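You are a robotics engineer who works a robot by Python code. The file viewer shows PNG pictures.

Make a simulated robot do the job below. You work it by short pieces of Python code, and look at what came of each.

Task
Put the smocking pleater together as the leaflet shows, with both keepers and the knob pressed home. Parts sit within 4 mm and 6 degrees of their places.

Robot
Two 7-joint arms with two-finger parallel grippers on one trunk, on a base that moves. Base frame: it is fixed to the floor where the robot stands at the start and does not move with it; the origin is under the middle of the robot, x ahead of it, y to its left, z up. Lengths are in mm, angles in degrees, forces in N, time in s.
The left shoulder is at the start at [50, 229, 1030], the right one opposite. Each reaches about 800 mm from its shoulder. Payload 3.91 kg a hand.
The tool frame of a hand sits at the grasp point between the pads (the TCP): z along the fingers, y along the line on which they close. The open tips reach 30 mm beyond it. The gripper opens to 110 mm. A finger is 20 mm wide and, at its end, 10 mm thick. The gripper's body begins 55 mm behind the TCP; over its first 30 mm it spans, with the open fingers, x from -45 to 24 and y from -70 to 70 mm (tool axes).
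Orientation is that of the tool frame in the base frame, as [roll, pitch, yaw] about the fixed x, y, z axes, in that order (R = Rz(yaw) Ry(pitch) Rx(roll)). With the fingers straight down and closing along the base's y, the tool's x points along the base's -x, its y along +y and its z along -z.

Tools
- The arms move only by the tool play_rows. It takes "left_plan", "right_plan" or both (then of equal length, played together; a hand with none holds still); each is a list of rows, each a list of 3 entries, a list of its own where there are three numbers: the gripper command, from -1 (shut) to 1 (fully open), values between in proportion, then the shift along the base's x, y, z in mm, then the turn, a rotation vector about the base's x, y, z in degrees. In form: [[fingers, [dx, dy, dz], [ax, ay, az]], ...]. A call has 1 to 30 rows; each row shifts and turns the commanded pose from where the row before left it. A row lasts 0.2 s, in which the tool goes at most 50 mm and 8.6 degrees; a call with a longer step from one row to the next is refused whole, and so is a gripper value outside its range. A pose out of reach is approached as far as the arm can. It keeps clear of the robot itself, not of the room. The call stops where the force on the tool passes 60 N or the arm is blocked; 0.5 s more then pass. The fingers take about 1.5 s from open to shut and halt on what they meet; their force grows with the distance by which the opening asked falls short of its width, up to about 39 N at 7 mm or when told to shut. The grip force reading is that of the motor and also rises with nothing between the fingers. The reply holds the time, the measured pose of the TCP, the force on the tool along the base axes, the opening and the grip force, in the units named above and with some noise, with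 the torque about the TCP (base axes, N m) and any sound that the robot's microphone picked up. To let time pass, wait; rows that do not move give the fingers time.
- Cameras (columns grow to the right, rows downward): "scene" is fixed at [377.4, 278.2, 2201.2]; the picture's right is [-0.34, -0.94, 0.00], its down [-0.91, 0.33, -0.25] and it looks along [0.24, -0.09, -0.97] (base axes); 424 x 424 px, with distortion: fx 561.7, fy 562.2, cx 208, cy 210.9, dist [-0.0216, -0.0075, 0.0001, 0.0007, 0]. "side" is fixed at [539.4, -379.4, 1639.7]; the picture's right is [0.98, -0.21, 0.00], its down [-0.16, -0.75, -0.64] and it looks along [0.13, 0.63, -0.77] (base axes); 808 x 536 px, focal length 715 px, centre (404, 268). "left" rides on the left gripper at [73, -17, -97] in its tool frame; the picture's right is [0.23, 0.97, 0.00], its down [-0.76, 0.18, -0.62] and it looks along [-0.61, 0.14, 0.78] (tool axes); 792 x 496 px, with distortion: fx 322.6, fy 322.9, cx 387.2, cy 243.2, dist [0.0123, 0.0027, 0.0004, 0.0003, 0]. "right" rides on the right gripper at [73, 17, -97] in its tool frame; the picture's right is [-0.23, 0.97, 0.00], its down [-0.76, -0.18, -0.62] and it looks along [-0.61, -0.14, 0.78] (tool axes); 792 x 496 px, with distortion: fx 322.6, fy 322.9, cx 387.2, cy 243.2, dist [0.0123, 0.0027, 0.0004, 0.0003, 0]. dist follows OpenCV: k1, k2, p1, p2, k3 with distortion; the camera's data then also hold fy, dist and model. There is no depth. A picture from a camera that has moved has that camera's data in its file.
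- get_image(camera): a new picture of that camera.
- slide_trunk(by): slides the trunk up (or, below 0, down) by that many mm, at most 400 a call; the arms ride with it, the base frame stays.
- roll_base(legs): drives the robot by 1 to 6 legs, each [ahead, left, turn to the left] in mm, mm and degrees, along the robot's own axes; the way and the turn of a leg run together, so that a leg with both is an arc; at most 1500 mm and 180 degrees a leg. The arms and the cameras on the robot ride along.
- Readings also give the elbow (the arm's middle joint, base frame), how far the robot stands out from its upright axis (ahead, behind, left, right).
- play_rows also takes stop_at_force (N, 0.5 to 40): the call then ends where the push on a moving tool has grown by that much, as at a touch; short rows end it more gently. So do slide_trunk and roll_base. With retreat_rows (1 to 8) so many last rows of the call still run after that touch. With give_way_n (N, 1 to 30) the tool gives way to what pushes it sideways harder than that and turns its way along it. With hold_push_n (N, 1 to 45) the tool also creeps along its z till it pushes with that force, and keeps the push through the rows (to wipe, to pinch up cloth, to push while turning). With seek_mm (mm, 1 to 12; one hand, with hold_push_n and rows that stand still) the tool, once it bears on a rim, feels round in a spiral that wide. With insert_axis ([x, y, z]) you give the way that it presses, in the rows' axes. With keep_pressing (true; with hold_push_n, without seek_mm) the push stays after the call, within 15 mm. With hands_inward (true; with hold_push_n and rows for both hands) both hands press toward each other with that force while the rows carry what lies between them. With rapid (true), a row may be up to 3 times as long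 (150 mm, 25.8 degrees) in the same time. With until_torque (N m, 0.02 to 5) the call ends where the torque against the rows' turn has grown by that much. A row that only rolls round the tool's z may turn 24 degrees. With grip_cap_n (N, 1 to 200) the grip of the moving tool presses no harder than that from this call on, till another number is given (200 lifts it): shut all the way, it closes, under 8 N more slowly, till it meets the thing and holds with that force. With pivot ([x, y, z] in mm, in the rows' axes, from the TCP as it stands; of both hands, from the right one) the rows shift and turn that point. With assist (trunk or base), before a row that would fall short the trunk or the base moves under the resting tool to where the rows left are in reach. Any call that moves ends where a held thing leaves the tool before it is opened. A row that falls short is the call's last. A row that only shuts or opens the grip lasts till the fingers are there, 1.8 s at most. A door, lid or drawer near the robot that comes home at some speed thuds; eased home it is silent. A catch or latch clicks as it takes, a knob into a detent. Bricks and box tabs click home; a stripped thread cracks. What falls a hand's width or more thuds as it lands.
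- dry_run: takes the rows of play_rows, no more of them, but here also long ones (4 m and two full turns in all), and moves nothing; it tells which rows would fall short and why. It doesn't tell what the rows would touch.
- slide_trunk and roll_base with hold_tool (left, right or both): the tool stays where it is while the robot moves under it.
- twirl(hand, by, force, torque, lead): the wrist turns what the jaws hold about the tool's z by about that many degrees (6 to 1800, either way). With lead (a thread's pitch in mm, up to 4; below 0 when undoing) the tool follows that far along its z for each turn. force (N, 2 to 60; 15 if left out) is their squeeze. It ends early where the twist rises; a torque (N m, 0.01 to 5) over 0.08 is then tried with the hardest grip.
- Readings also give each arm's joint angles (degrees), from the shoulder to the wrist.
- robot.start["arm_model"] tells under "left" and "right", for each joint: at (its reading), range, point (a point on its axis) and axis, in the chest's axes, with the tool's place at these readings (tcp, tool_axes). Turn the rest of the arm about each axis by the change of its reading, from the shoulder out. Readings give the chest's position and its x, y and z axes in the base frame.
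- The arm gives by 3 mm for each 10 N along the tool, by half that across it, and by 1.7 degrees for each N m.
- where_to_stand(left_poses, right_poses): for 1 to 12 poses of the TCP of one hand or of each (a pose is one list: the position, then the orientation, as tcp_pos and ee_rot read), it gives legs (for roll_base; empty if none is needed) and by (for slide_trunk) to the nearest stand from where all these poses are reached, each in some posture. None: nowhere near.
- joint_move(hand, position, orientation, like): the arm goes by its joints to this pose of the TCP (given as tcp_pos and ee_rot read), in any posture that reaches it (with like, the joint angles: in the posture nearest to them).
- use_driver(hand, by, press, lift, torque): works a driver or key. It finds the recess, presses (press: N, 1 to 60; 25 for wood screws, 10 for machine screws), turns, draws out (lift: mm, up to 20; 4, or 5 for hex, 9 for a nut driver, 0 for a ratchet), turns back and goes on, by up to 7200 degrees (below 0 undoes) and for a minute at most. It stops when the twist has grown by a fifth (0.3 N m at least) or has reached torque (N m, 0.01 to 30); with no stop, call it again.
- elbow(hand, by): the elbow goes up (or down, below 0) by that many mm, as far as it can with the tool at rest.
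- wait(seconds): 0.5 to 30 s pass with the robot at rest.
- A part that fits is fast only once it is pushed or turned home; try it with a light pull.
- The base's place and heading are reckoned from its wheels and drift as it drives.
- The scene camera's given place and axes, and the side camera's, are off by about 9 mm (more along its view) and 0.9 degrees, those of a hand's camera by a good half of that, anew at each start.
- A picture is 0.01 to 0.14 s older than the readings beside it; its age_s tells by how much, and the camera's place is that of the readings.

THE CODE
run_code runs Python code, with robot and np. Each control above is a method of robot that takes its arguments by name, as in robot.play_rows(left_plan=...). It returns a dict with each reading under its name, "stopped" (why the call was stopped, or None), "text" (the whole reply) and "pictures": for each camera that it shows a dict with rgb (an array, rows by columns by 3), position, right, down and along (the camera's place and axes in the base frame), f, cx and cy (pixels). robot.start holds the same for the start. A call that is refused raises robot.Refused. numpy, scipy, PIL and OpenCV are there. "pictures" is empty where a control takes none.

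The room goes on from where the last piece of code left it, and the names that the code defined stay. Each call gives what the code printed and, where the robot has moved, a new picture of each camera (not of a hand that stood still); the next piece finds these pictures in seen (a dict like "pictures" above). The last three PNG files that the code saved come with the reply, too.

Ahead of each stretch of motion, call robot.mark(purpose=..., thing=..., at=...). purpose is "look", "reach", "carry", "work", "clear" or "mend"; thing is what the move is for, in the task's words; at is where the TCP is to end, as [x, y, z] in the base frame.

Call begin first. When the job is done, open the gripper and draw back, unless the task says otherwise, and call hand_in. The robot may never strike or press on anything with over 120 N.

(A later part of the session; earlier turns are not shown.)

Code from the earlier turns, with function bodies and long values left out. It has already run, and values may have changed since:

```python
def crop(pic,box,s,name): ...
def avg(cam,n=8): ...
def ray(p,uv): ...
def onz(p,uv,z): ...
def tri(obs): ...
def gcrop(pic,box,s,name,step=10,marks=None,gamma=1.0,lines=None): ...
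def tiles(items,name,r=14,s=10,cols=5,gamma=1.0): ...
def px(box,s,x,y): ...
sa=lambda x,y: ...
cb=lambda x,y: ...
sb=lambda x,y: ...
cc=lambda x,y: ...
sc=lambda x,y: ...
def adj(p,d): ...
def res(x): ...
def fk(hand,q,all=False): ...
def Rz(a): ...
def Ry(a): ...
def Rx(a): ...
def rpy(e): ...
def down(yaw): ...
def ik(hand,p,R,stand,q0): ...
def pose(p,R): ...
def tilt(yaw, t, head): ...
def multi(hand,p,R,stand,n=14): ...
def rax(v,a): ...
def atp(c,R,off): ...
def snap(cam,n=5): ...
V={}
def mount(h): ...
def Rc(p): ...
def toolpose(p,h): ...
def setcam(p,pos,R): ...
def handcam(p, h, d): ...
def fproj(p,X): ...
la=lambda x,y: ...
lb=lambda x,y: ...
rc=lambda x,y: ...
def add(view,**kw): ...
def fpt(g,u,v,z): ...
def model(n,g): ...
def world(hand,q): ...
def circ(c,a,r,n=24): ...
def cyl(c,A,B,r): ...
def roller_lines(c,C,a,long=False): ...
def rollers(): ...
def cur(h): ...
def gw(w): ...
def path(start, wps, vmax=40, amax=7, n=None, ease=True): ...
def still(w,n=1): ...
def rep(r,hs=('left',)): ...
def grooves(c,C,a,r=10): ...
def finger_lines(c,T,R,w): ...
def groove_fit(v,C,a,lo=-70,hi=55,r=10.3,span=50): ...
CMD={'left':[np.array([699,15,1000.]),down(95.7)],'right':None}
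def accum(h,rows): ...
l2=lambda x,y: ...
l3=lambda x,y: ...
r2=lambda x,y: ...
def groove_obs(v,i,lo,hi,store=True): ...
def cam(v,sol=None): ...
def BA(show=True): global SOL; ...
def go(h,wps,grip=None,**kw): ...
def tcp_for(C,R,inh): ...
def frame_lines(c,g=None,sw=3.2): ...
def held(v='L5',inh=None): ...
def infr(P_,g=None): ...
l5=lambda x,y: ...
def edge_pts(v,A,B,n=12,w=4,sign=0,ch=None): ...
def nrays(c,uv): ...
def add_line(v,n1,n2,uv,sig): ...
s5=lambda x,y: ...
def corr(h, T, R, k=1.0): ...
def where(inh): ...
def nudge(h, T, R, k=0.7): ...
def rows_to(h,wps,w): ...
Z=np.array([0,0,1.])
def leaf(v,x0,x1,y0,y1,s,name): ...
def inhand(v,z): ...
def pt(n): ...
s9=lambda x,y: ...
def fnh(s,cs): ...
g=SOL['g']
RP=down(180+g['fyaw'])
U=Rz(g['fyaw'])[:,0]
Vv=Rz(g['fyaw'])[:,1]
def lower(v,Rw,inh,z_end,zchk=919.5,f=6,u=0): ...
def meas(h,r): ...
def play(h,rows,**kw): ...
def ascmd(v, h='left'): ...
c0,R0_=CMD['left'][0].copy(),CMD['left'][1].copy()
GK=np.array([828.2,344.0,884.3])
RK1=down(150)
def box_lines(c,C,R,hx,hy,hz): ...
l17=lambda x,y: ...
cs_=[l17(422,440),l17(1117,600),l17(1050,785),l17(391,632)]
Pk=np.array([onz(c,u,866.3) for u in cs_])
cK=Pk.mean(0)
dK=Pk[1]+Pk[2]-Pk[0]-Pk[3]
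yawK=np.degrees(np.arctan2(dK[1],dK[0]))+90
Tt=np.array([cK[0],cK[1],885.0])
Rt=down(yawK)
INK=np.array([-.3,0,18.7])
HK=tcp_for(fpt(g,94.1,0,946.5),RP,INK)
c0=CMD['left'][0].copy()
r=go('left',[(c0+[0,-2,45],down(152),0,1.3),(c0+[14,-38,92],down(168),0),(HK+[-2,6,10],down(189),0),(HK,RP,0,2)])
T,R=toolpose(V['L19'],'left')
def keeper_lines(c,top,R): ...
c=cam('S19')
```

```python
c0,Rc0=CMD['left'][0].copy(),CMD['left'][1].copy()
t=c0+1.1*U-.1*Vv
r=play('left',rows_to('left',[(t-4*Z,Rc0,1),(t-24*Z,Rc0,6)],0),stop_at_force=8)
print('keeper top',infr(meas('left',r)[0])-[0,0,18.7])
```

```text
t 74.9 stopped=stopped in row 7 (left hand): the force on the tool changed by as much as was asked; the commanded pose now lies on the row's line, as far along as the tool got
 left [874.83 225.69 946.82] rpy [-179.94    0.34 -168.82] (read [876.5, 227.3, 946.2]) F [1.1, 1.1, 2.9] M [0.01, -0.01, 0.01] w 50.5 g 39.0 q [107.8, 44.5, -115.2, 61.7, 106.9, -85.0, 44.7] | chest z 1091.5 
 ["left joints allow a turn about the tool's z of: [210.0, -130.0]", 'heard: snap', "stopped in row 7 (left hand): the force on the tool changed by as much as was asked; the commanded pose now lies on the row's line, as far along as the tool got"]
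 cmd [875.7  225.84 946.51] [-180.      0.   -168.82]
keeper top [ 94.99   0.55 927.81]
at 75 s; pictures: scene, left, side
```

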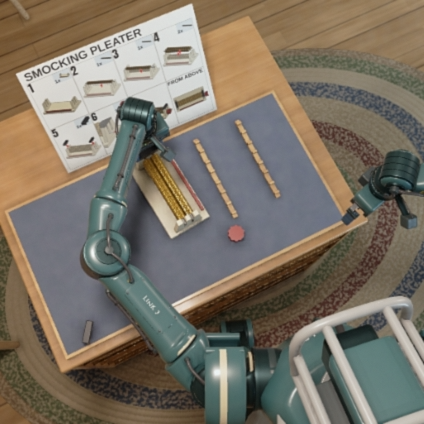

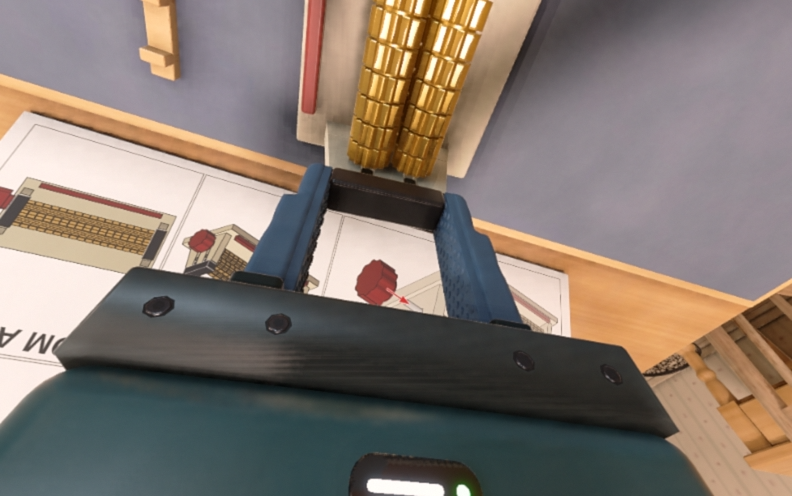

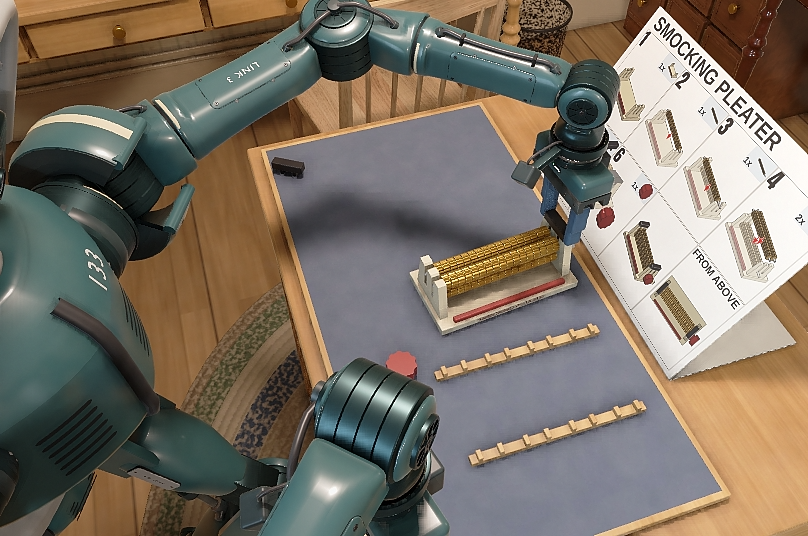

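```python
robot.mark(purpose='work',thing='first keeper',at=(CMD['left'][0]-2*Z).tolist())
c0,Rc0=CMD['left'][0].copy(),CMD['left'][1].copy()
r=play('left',rows_to('left',[(c0-8*Z,Rc0,5)],0),stop_at_force=16)
V['L20']=snap('left');V['S20']=snap('side')
gcrop(V['L20'],(290,110,480,250),8,'a.png',step=20,gamma=.7)
gcrop(V['S20'],(520,195,600,290),12,'b.png',gamma=.8)
```

```text
t 76.1 stopped=None
 left [874.77 225.64 946.8 ] rpy [-179.89    0.42 -168.81] (read [876.5, 227.3, 946.2]) F [1.0, 2.1, 13.2] M [0.02, 0.23, -0.04] w 50.5 g 38.9 q [107.6, 44.4, -115.0, 61.5, 106.8, -84.9, 44.6] | chest z 1092.4 
 ["left joints allow a turn about the tool's z of: [210.0, -130.0]"]
 cmd [875.7  225.84 938.51] [-180.      0.   -168.82]
at 76 s; pictures: scene, side, a.png, b.png
```

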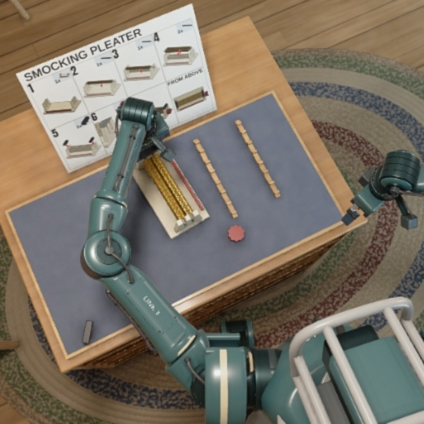

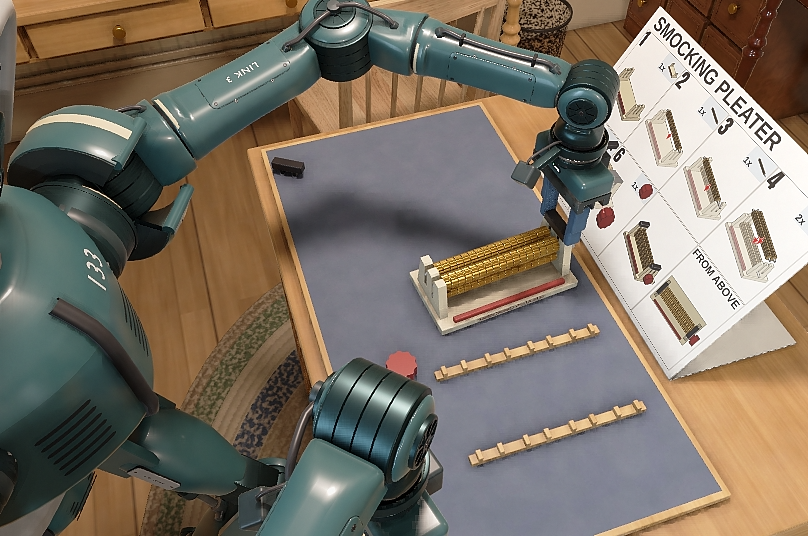

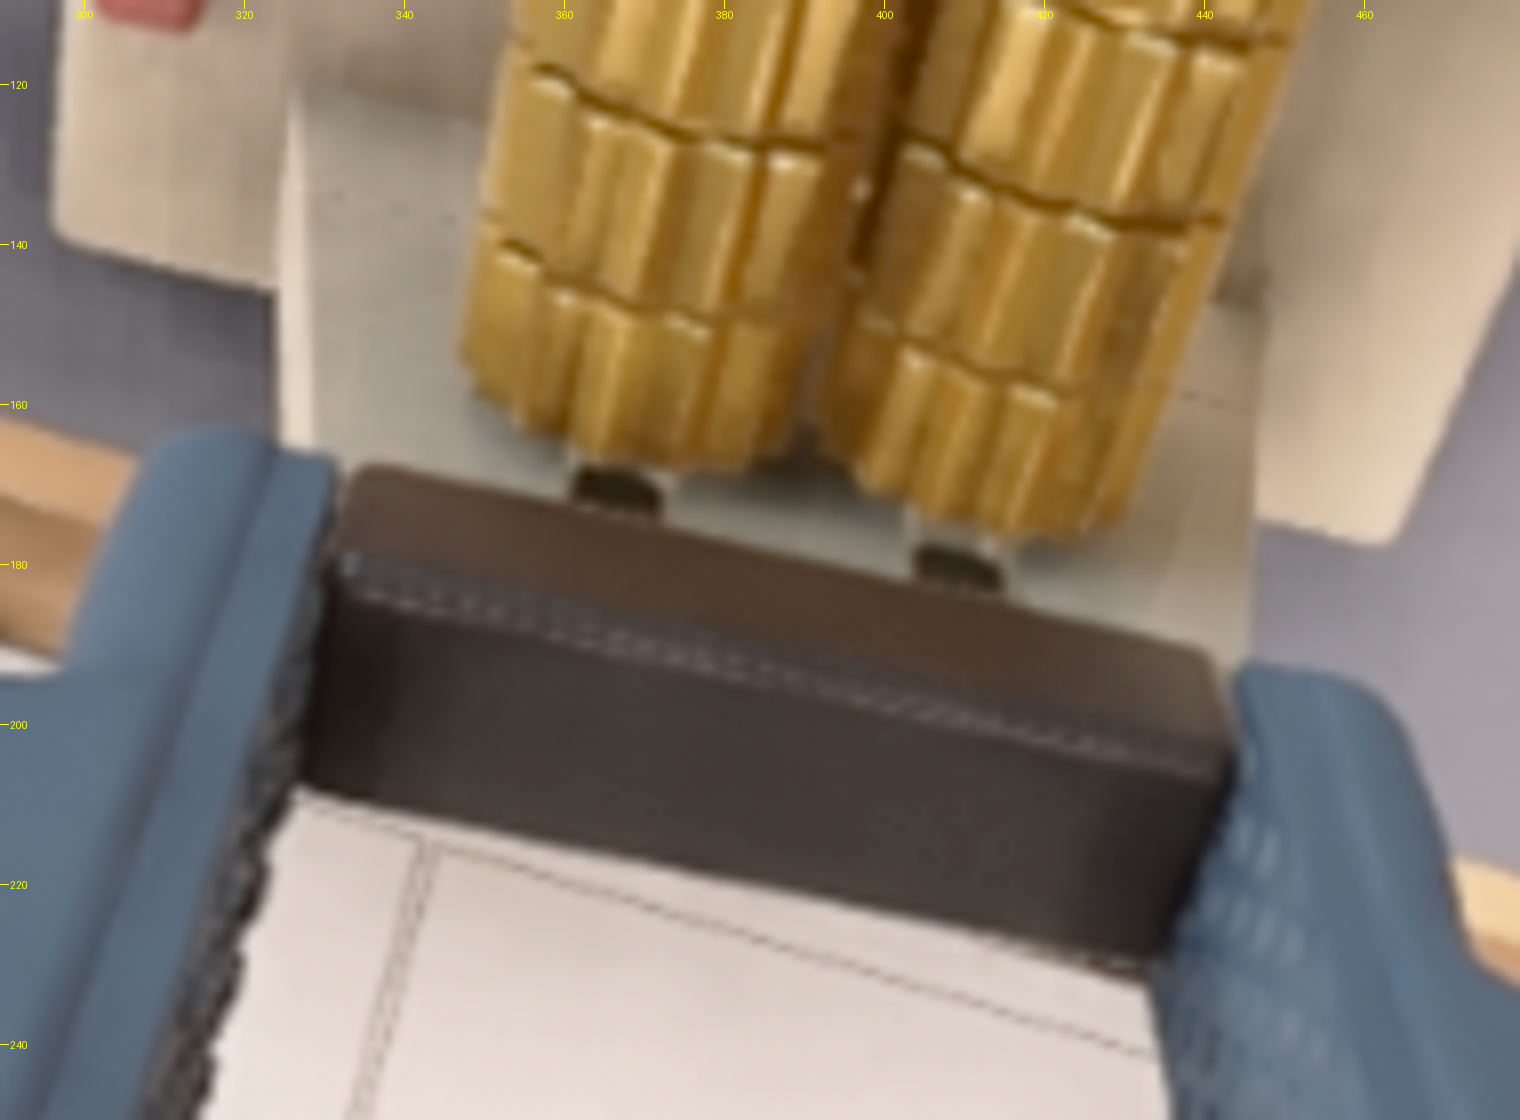

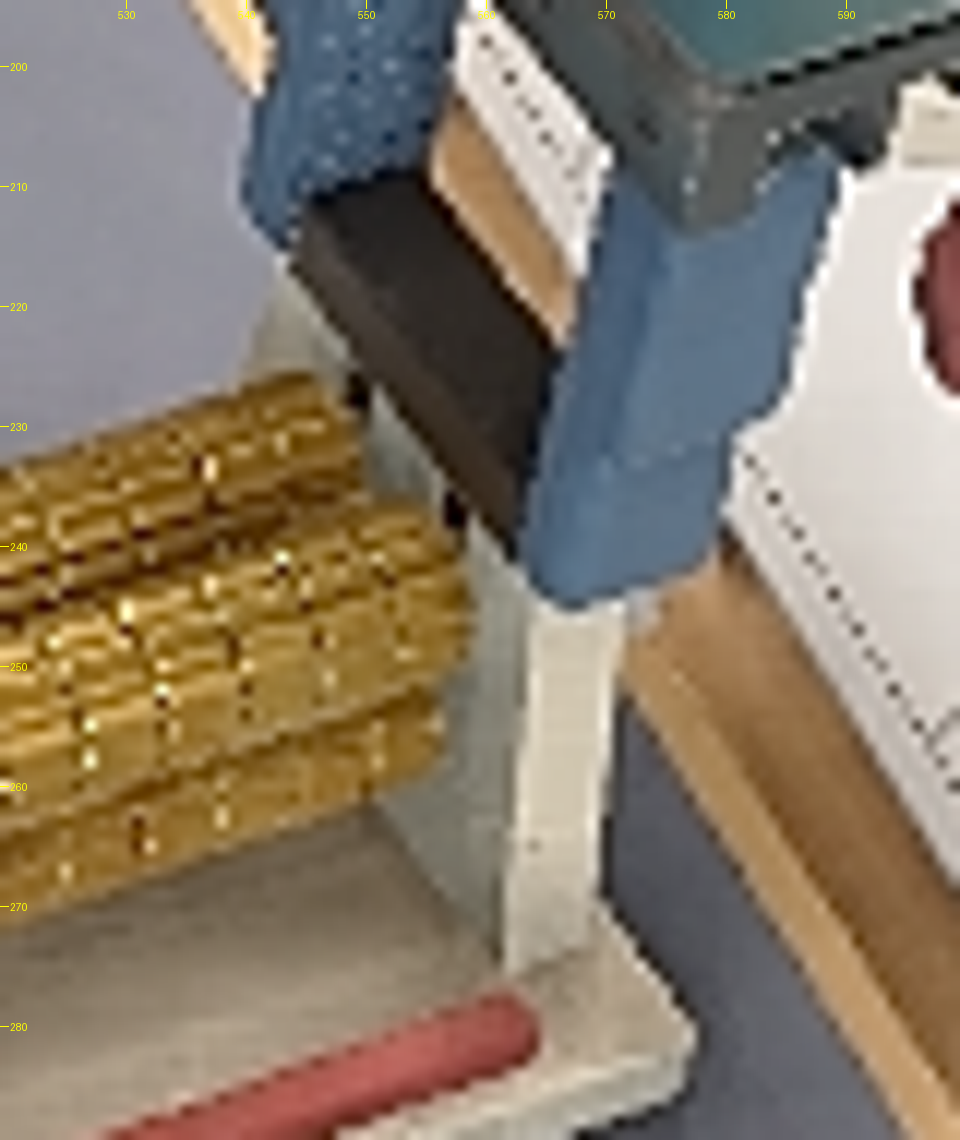

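```python
c0,Rc0=CMD['left'][0].copy(),CMD['left'][1].copy()
t=c0.copy();t[2]=952.5
r=play('left',rows_to('left',[(t,Rc0,3)],0)+still(0,2))
```

```text
t 77.3 stopped=None
 left [874.76 225.42 953.48] rpy [ 179.96    0.37 -168.86] (read [875.8, 226.0, 954.7]) F [0.1, -0.1, 0.6] M [0.02, 0.01, -0.05] w 50.5 g 39.1 q [108.3, 44.4, -114.5, 61.6, 106.7, -86.0, 44.9] | chest z 1092.7 
 ['left_mean force: [0.13, 0.2, -0.12]', 'right_mean force: [0.31, 0.42, -0.27]', "left joints allow a turn about the tool's z of: [210.0, -130.0]", 'heard: pop']
 cmd [875.7  225.84 952.5 ] [-180.      0.   -168.82]
at 77 s; pictures: scene, left, side
```

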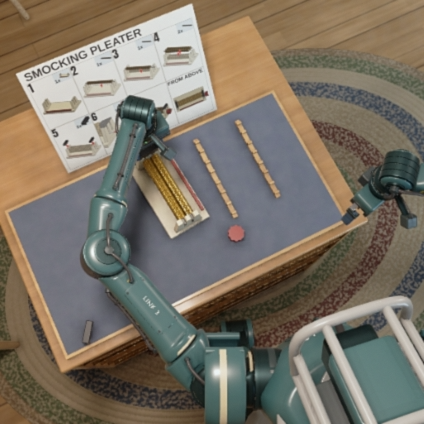

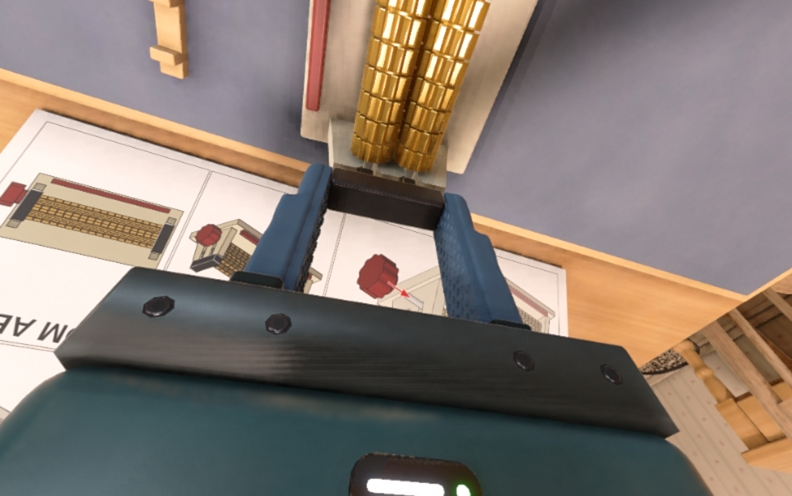

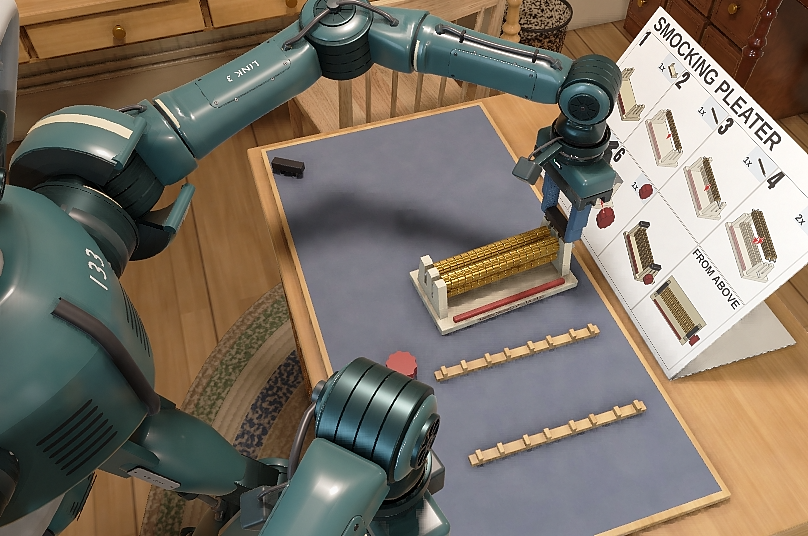

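```python
robot.mark(purpose='mend',thing='first keeper',at=[875.7,225.8,946.5])
c0,Rc0=CMD['left'][0].copy(),CMD['left'][1].copy()
r=play('left',rows_to('left',[(c0-14*Z,Rc0,5)],0),stop_at_force=11)
```

```text
t 79.0 stopped=stopped in row 5 (left hand): the force on the tool changed by as much as was asked; the commanded pose now lies on the row's line, as far along as the tool got
 left [875.47 226.25 946.2 ] rpy [-179.98    0.4  -168.75] (read [875.8, 226.0, 946.8]) F [-0.3, 0.9, 3.3] M [0.01, -0.01, 0.04] w 50.5 g 38.1 q [107.3, 44.6, -114.1, 61.7, 106.2, -85.4, 44.9] | chest z 1092.6 
 ["left joints allow a turn about the tool's z of: [210.0, -130.0]", 'heard: snap', "stopped in row 5 (left hand): the force on the tool changed by as much as was asked; the commanded pose now lies on the row's line, as far along as the tool got"]
 cmd [875.7  225.84 946.5 ] [-180.      0.   -168.82]
at 79 s; pictures: scene, left, side
```

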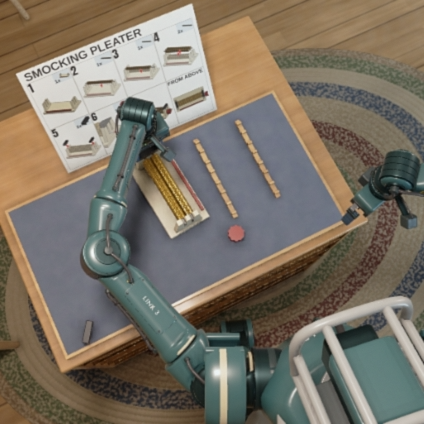

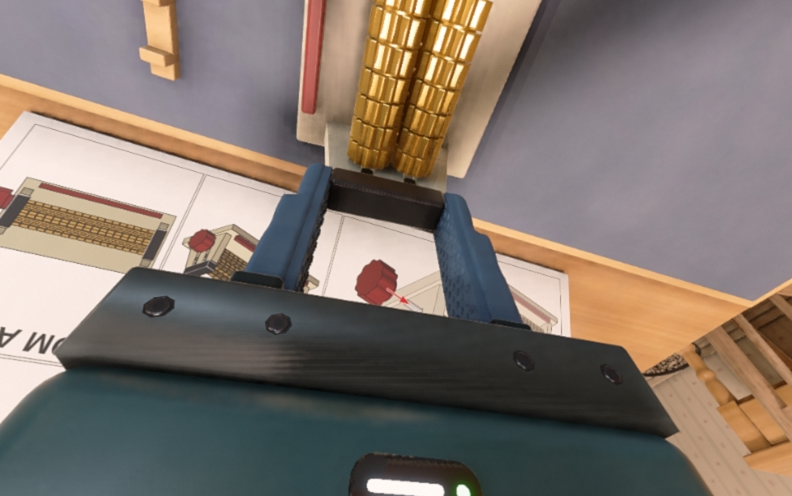

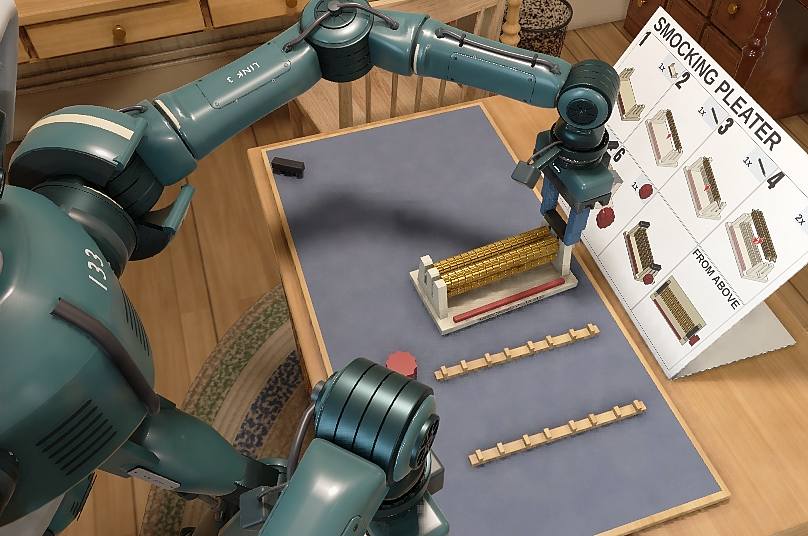

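```python
robot.mark(purpose='clear',thing='first keeper',at=(CMD['left'][0]+35*Z).tolist())
r=play('left',still(68))
GK=np.array([526.2,495.5,885.0]);RK2=down(242.8)
robot.mark(purpose='reach',thing='second keeper',at=GK.tolist())
c0=CMD['left'][0].copy()
r=go('left',[(c0+[0,0,26],RP,70,1.6),(c0+[-45,38,48],down(197),72),(GK+[30,-24,72],down(238),72),(GK+32*Z,RK2,72,1.6)],vmax=44)
V['L21']=snap('left');V['S21']=snap('side');ascmd('L21')
c=cam('L21');T,R=toolpose(V['L21'],'left')
gcrop(V['L21'],(280,90,500,260),7,'a.png',step=20,gamma=.7,lines=keeper_lines(c,np.array([526.2,495.5,866.3]),RK2))
gcrop(V['L21'],(280,90,500,260),7,'b.png',step=20,gamma=.6)
c=cam('S21');gcrop(V['S21'],(520,195,600,290),12,'c.png',gamma=.8,lines=box_lines(c,fpt(g,94.1,0,920),RP,7.5,25.5,6))
```

```text
t 79.5 stopped=None
 left [876.04 225.39 945.86] rpy [-179.96    0.29 -168.83] (read [874.5, 226.8, 946.6]) F [0.1, 0.1, 0.0] M [0.02, -0.02, 0.02] w 67.9 g 0.0 q [107.2, 44.6, -114.1, 62.0, 106.2, -85.3, 45.1] | chest z 1092.7 
 ['left_mean force: [-0.08, 0.03, 0.25]', 'right_mean force: [-0.07, -0.13, 0.03]', "left joints allow a turn about the tool's z of: [210.0, -130.0]"]
 cmd [875.7  225.84 946.5 ] [-180.      0.   -168.82]
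t 82.9 stopped=None
 left [525.03 496.23 917.05] rpy [-179.88   -0.01 -117.  ] (read [525.7, 496.6, 917.5]) F [-0.2, -0.1, 0.8] M [-0.02, 0.01, 0.01] w 71.9 g 0.1 q [97.6, 132.6, -90.0, 127.6, 89.4, -97.6, 77.7] | chest z 1093.4 
 ["left joints allow a turn about the tool's z of: [250.0, -90.0]"]
 cmd [526.2 495.5 917. ] [-180.    -0.  -117.2] 15 rows
at 83 s; pictures: scene, left, side, a.png, b.png, c.png
```

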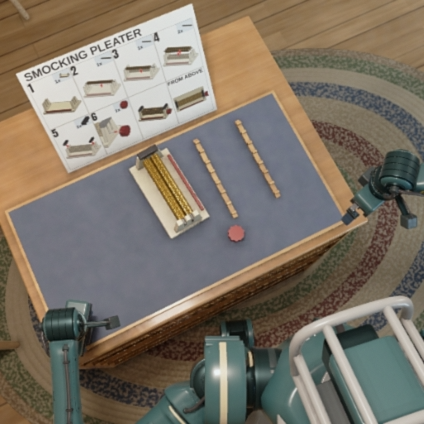

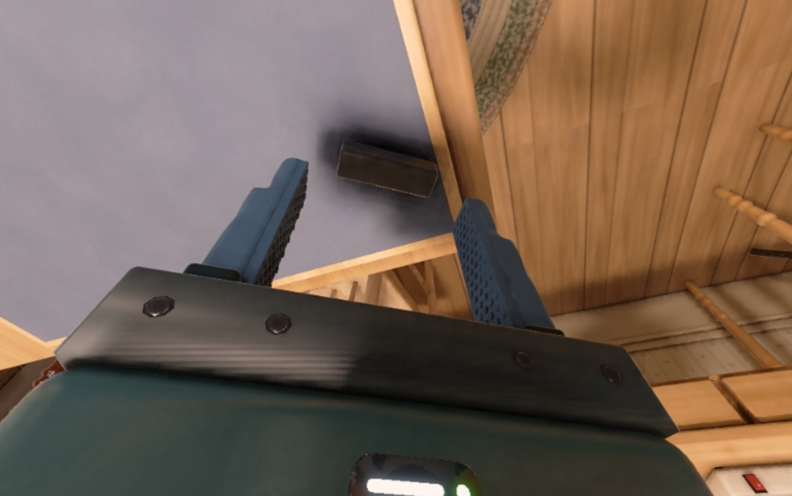

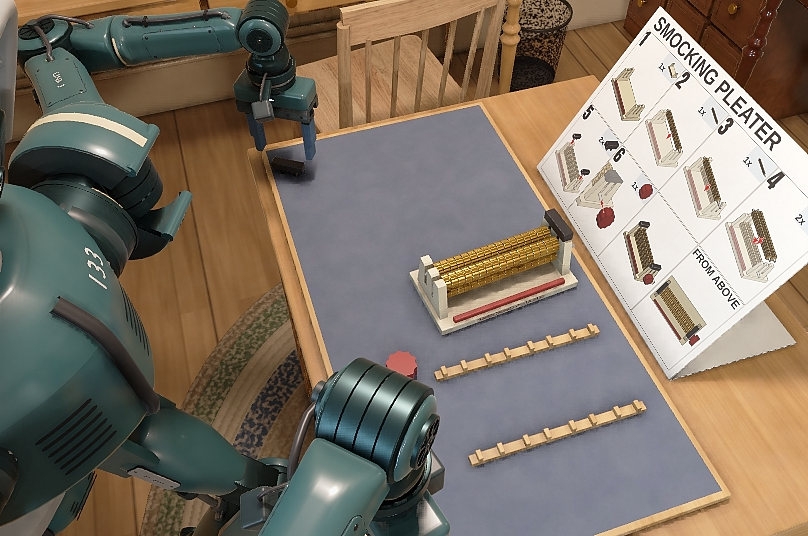

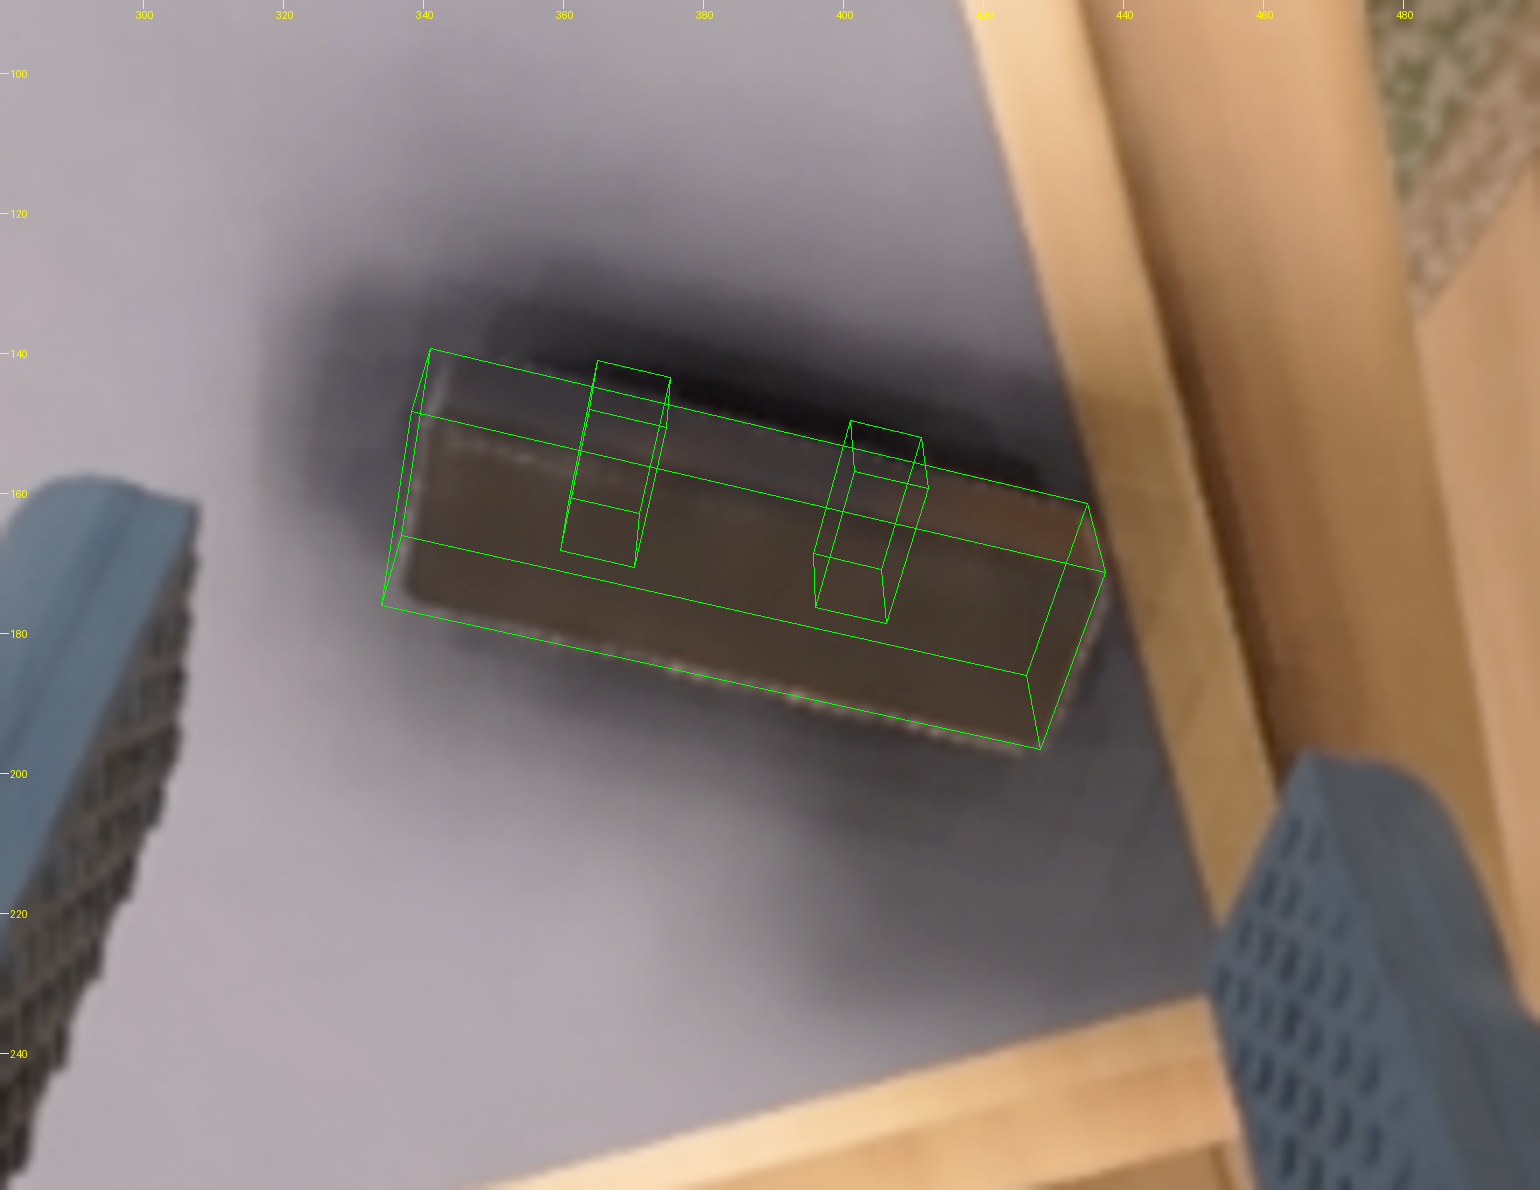

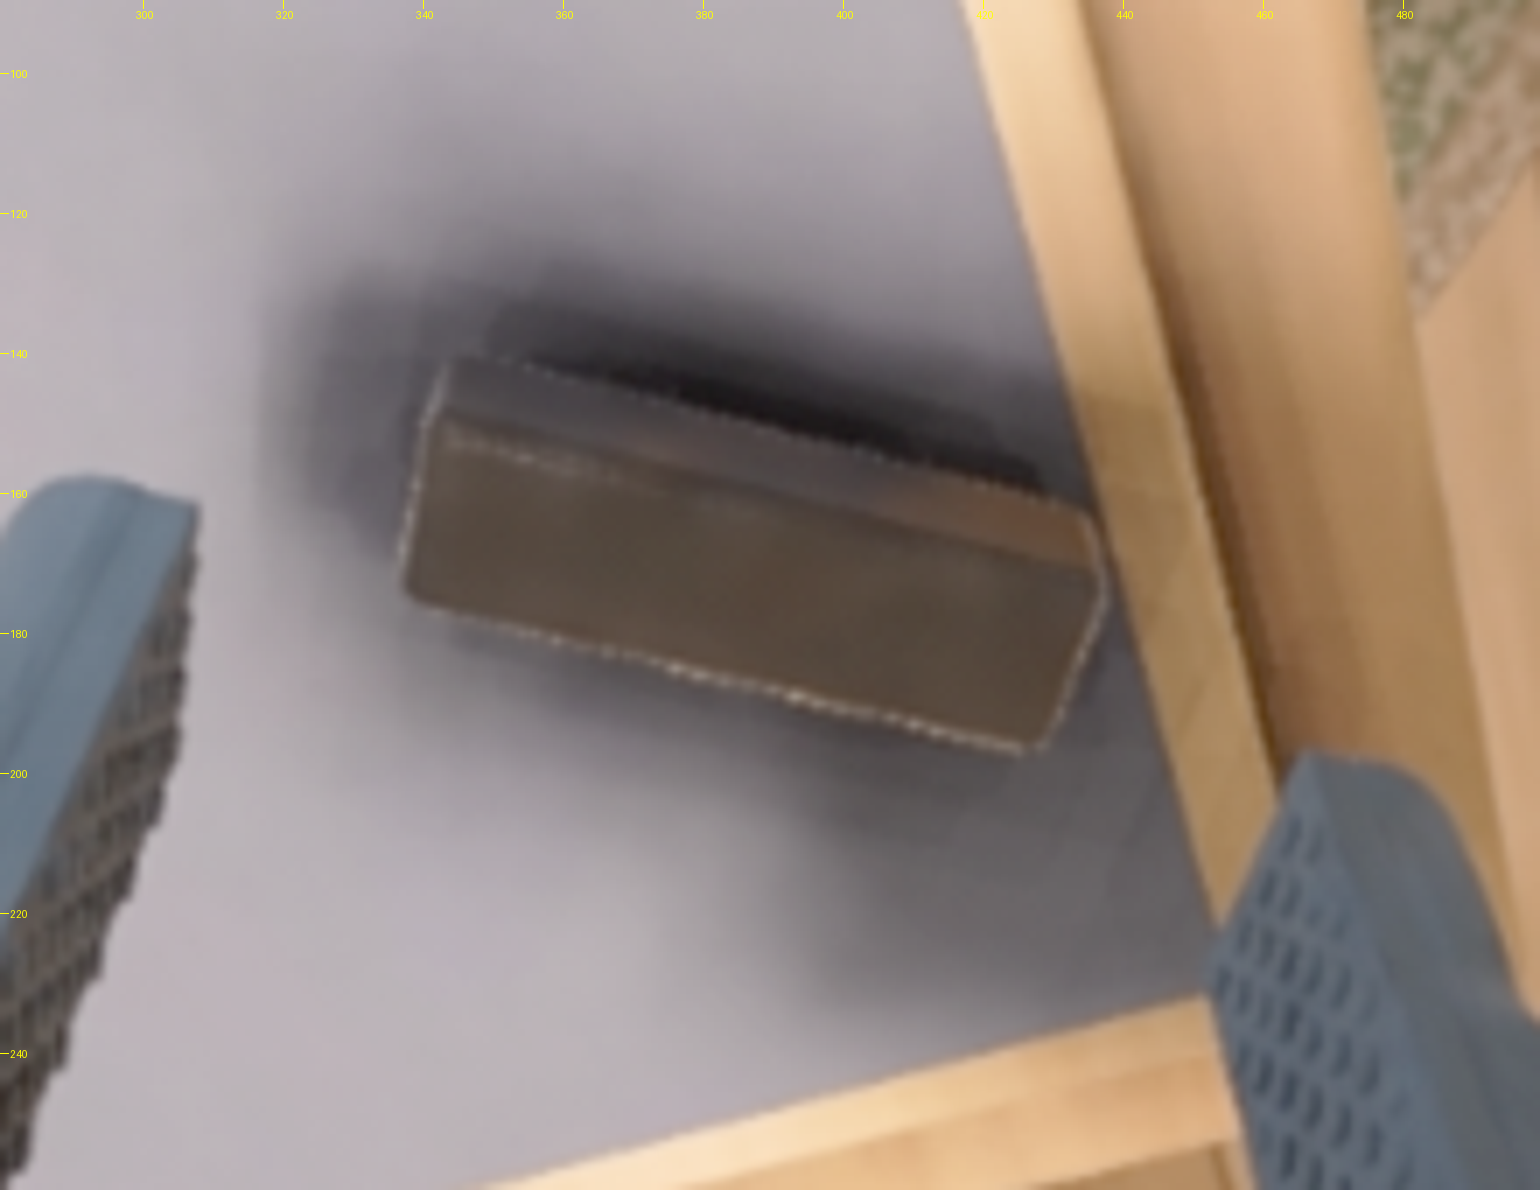

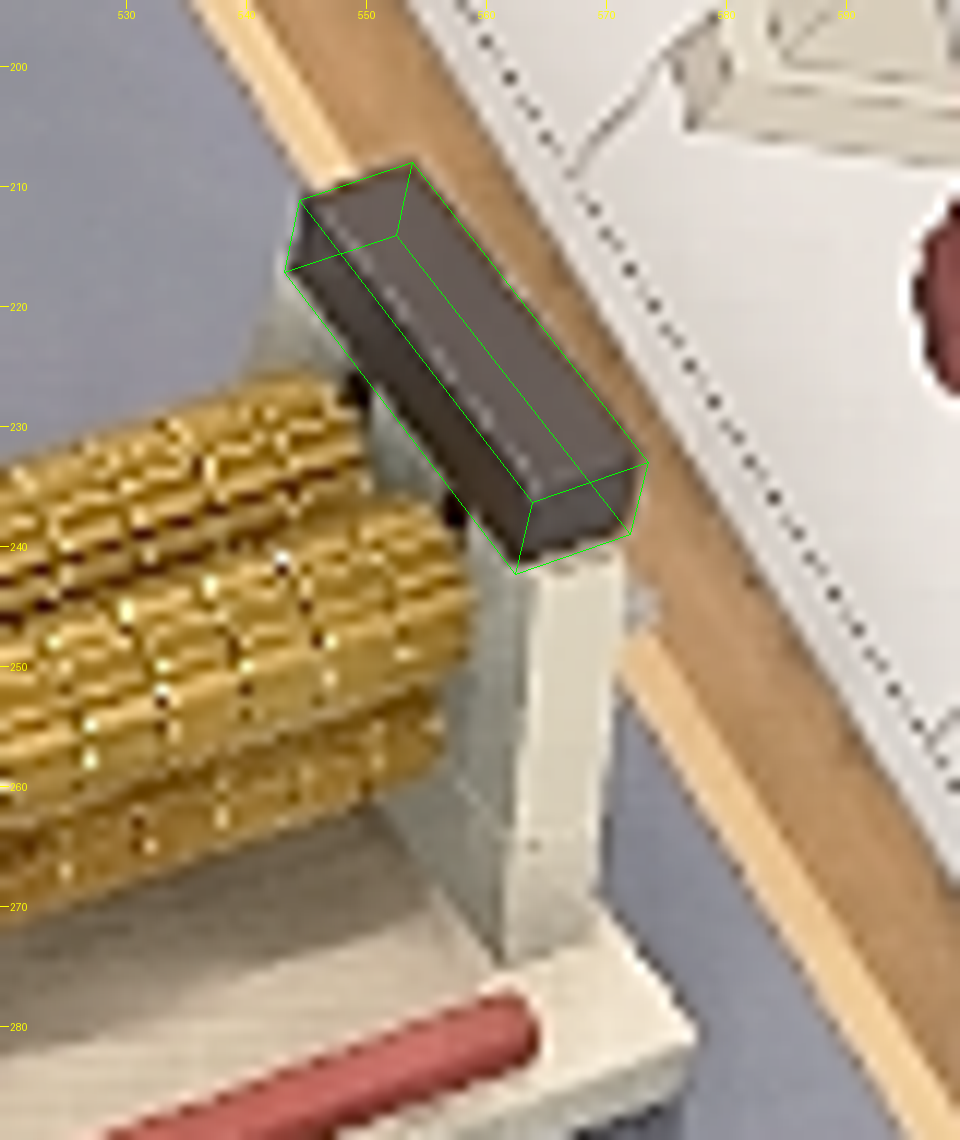

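```python
Tt=GK+RK2[:,1]*.6;Rt=down(242.3)
r=play('left',rows_to('left',[(Tt+15*Z,Rt,1),(Tt+4*Z,Rt,1),(Tt,Rt,1)],66))
r=play('left',still(0))
assert 49<r['left_gripper_width']<52
HK=tcp_for(fpt(g,-94.1,0,947.5),RP,INK)
robot.mark(purpose='carry',thing='second keeper',at=(HK-20*Z).tolist())
c0=CMD['left'][0].copy()
r=go('left',[(c0+[4,-6,38],down(241),0,1.3),(c0+[45,-85,88],down(226),0),(HK+[-8,18,16],down(194),0),(HK,RP,0,2)],vmax=44)
V['L22']=snap('left');V['S22']=snap('side');ascmd('L22');c=cam('L22');T,R=toolpose(V['L22'],'left')
gcrop(V['L22'],(270,70,520,300),6,'a.png',step=20,gamma=.8,lines=keeper_lines(c,T+R@INK,R)+frame_lines(c))
gcrop(V['L22'],(270,70,520,300),6,'b.png',step=20,gamma=.8)
c=cam('S22');gcrop(V['S22'],(395,220,475,330),12,'c.png',lines=keeper_lines(c,T+R@INK,R))
```

```text
t 84.0 stopped=None
 left [525.08 495.94 884.65] rpy [ 179.9    -0.07 -117.58] (read [525.1, 495.1, 884.2]) F [-0.4, 0.0, -0.7] M [-0.03, 0.04, -0.02] w 65.8 g 0.0 q [96.7, 133.2, -96.5, 127.8, 85.4, -91.6, 77.0] | chest z 1093.3 
 ["left joints allow a turn about the tool's z of: [250.0, -90.0]"]
 cmd [525.67 495.77 885.  ] [-180.    -0.  -117.7]
t 85.0 stopped=None
 left [525.02 495.95 884.36] rpy [ 179.92   -0.05 -117.58] (read [525.0, 495.1, 883.9]) F [-0.6, -1.0, 0.6] M [-0.02, 0.01, 0.05] w 50.8 g 39.3 q [96.7, 133.2, -96.5, 127.8, 85.4, -91.5, 77.0] | chest z 1093.3 
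 ['left_mean force: [0.09, 0.05, -0.01]', 'right_mean force: [-0.02, 0.06, 0.29]', "left joints allow a turn about the tool's z of: [250.0, -90.0]"]
 cmd [525.67 495.77 885.  ] [-180.    -0.  -117.7]
t 87.8 stopped=None
 left [688.49 188.95 963.36] rpy [ 179.89    0.26 -168.57] (read [688.7, 188.8, 966.4]) F [0.0, -0.1, -0.4] M [-0.01, 0.03, 0.01] w 50.8 g 38.6 q [91.2, 63.3, -79.5, 113.6, 95.0, -100.4, 81.9] | chest z 1092.9 
 ["left joints allow a turn about the tool's z of: [250.0, -90.0]"]
 cmd [689.97 189.24 966.2 ] [ 180.      0.   -168.82] 12 rows
at 88 s; pictures: scene, left, side, a.png, b.png, c.png
```

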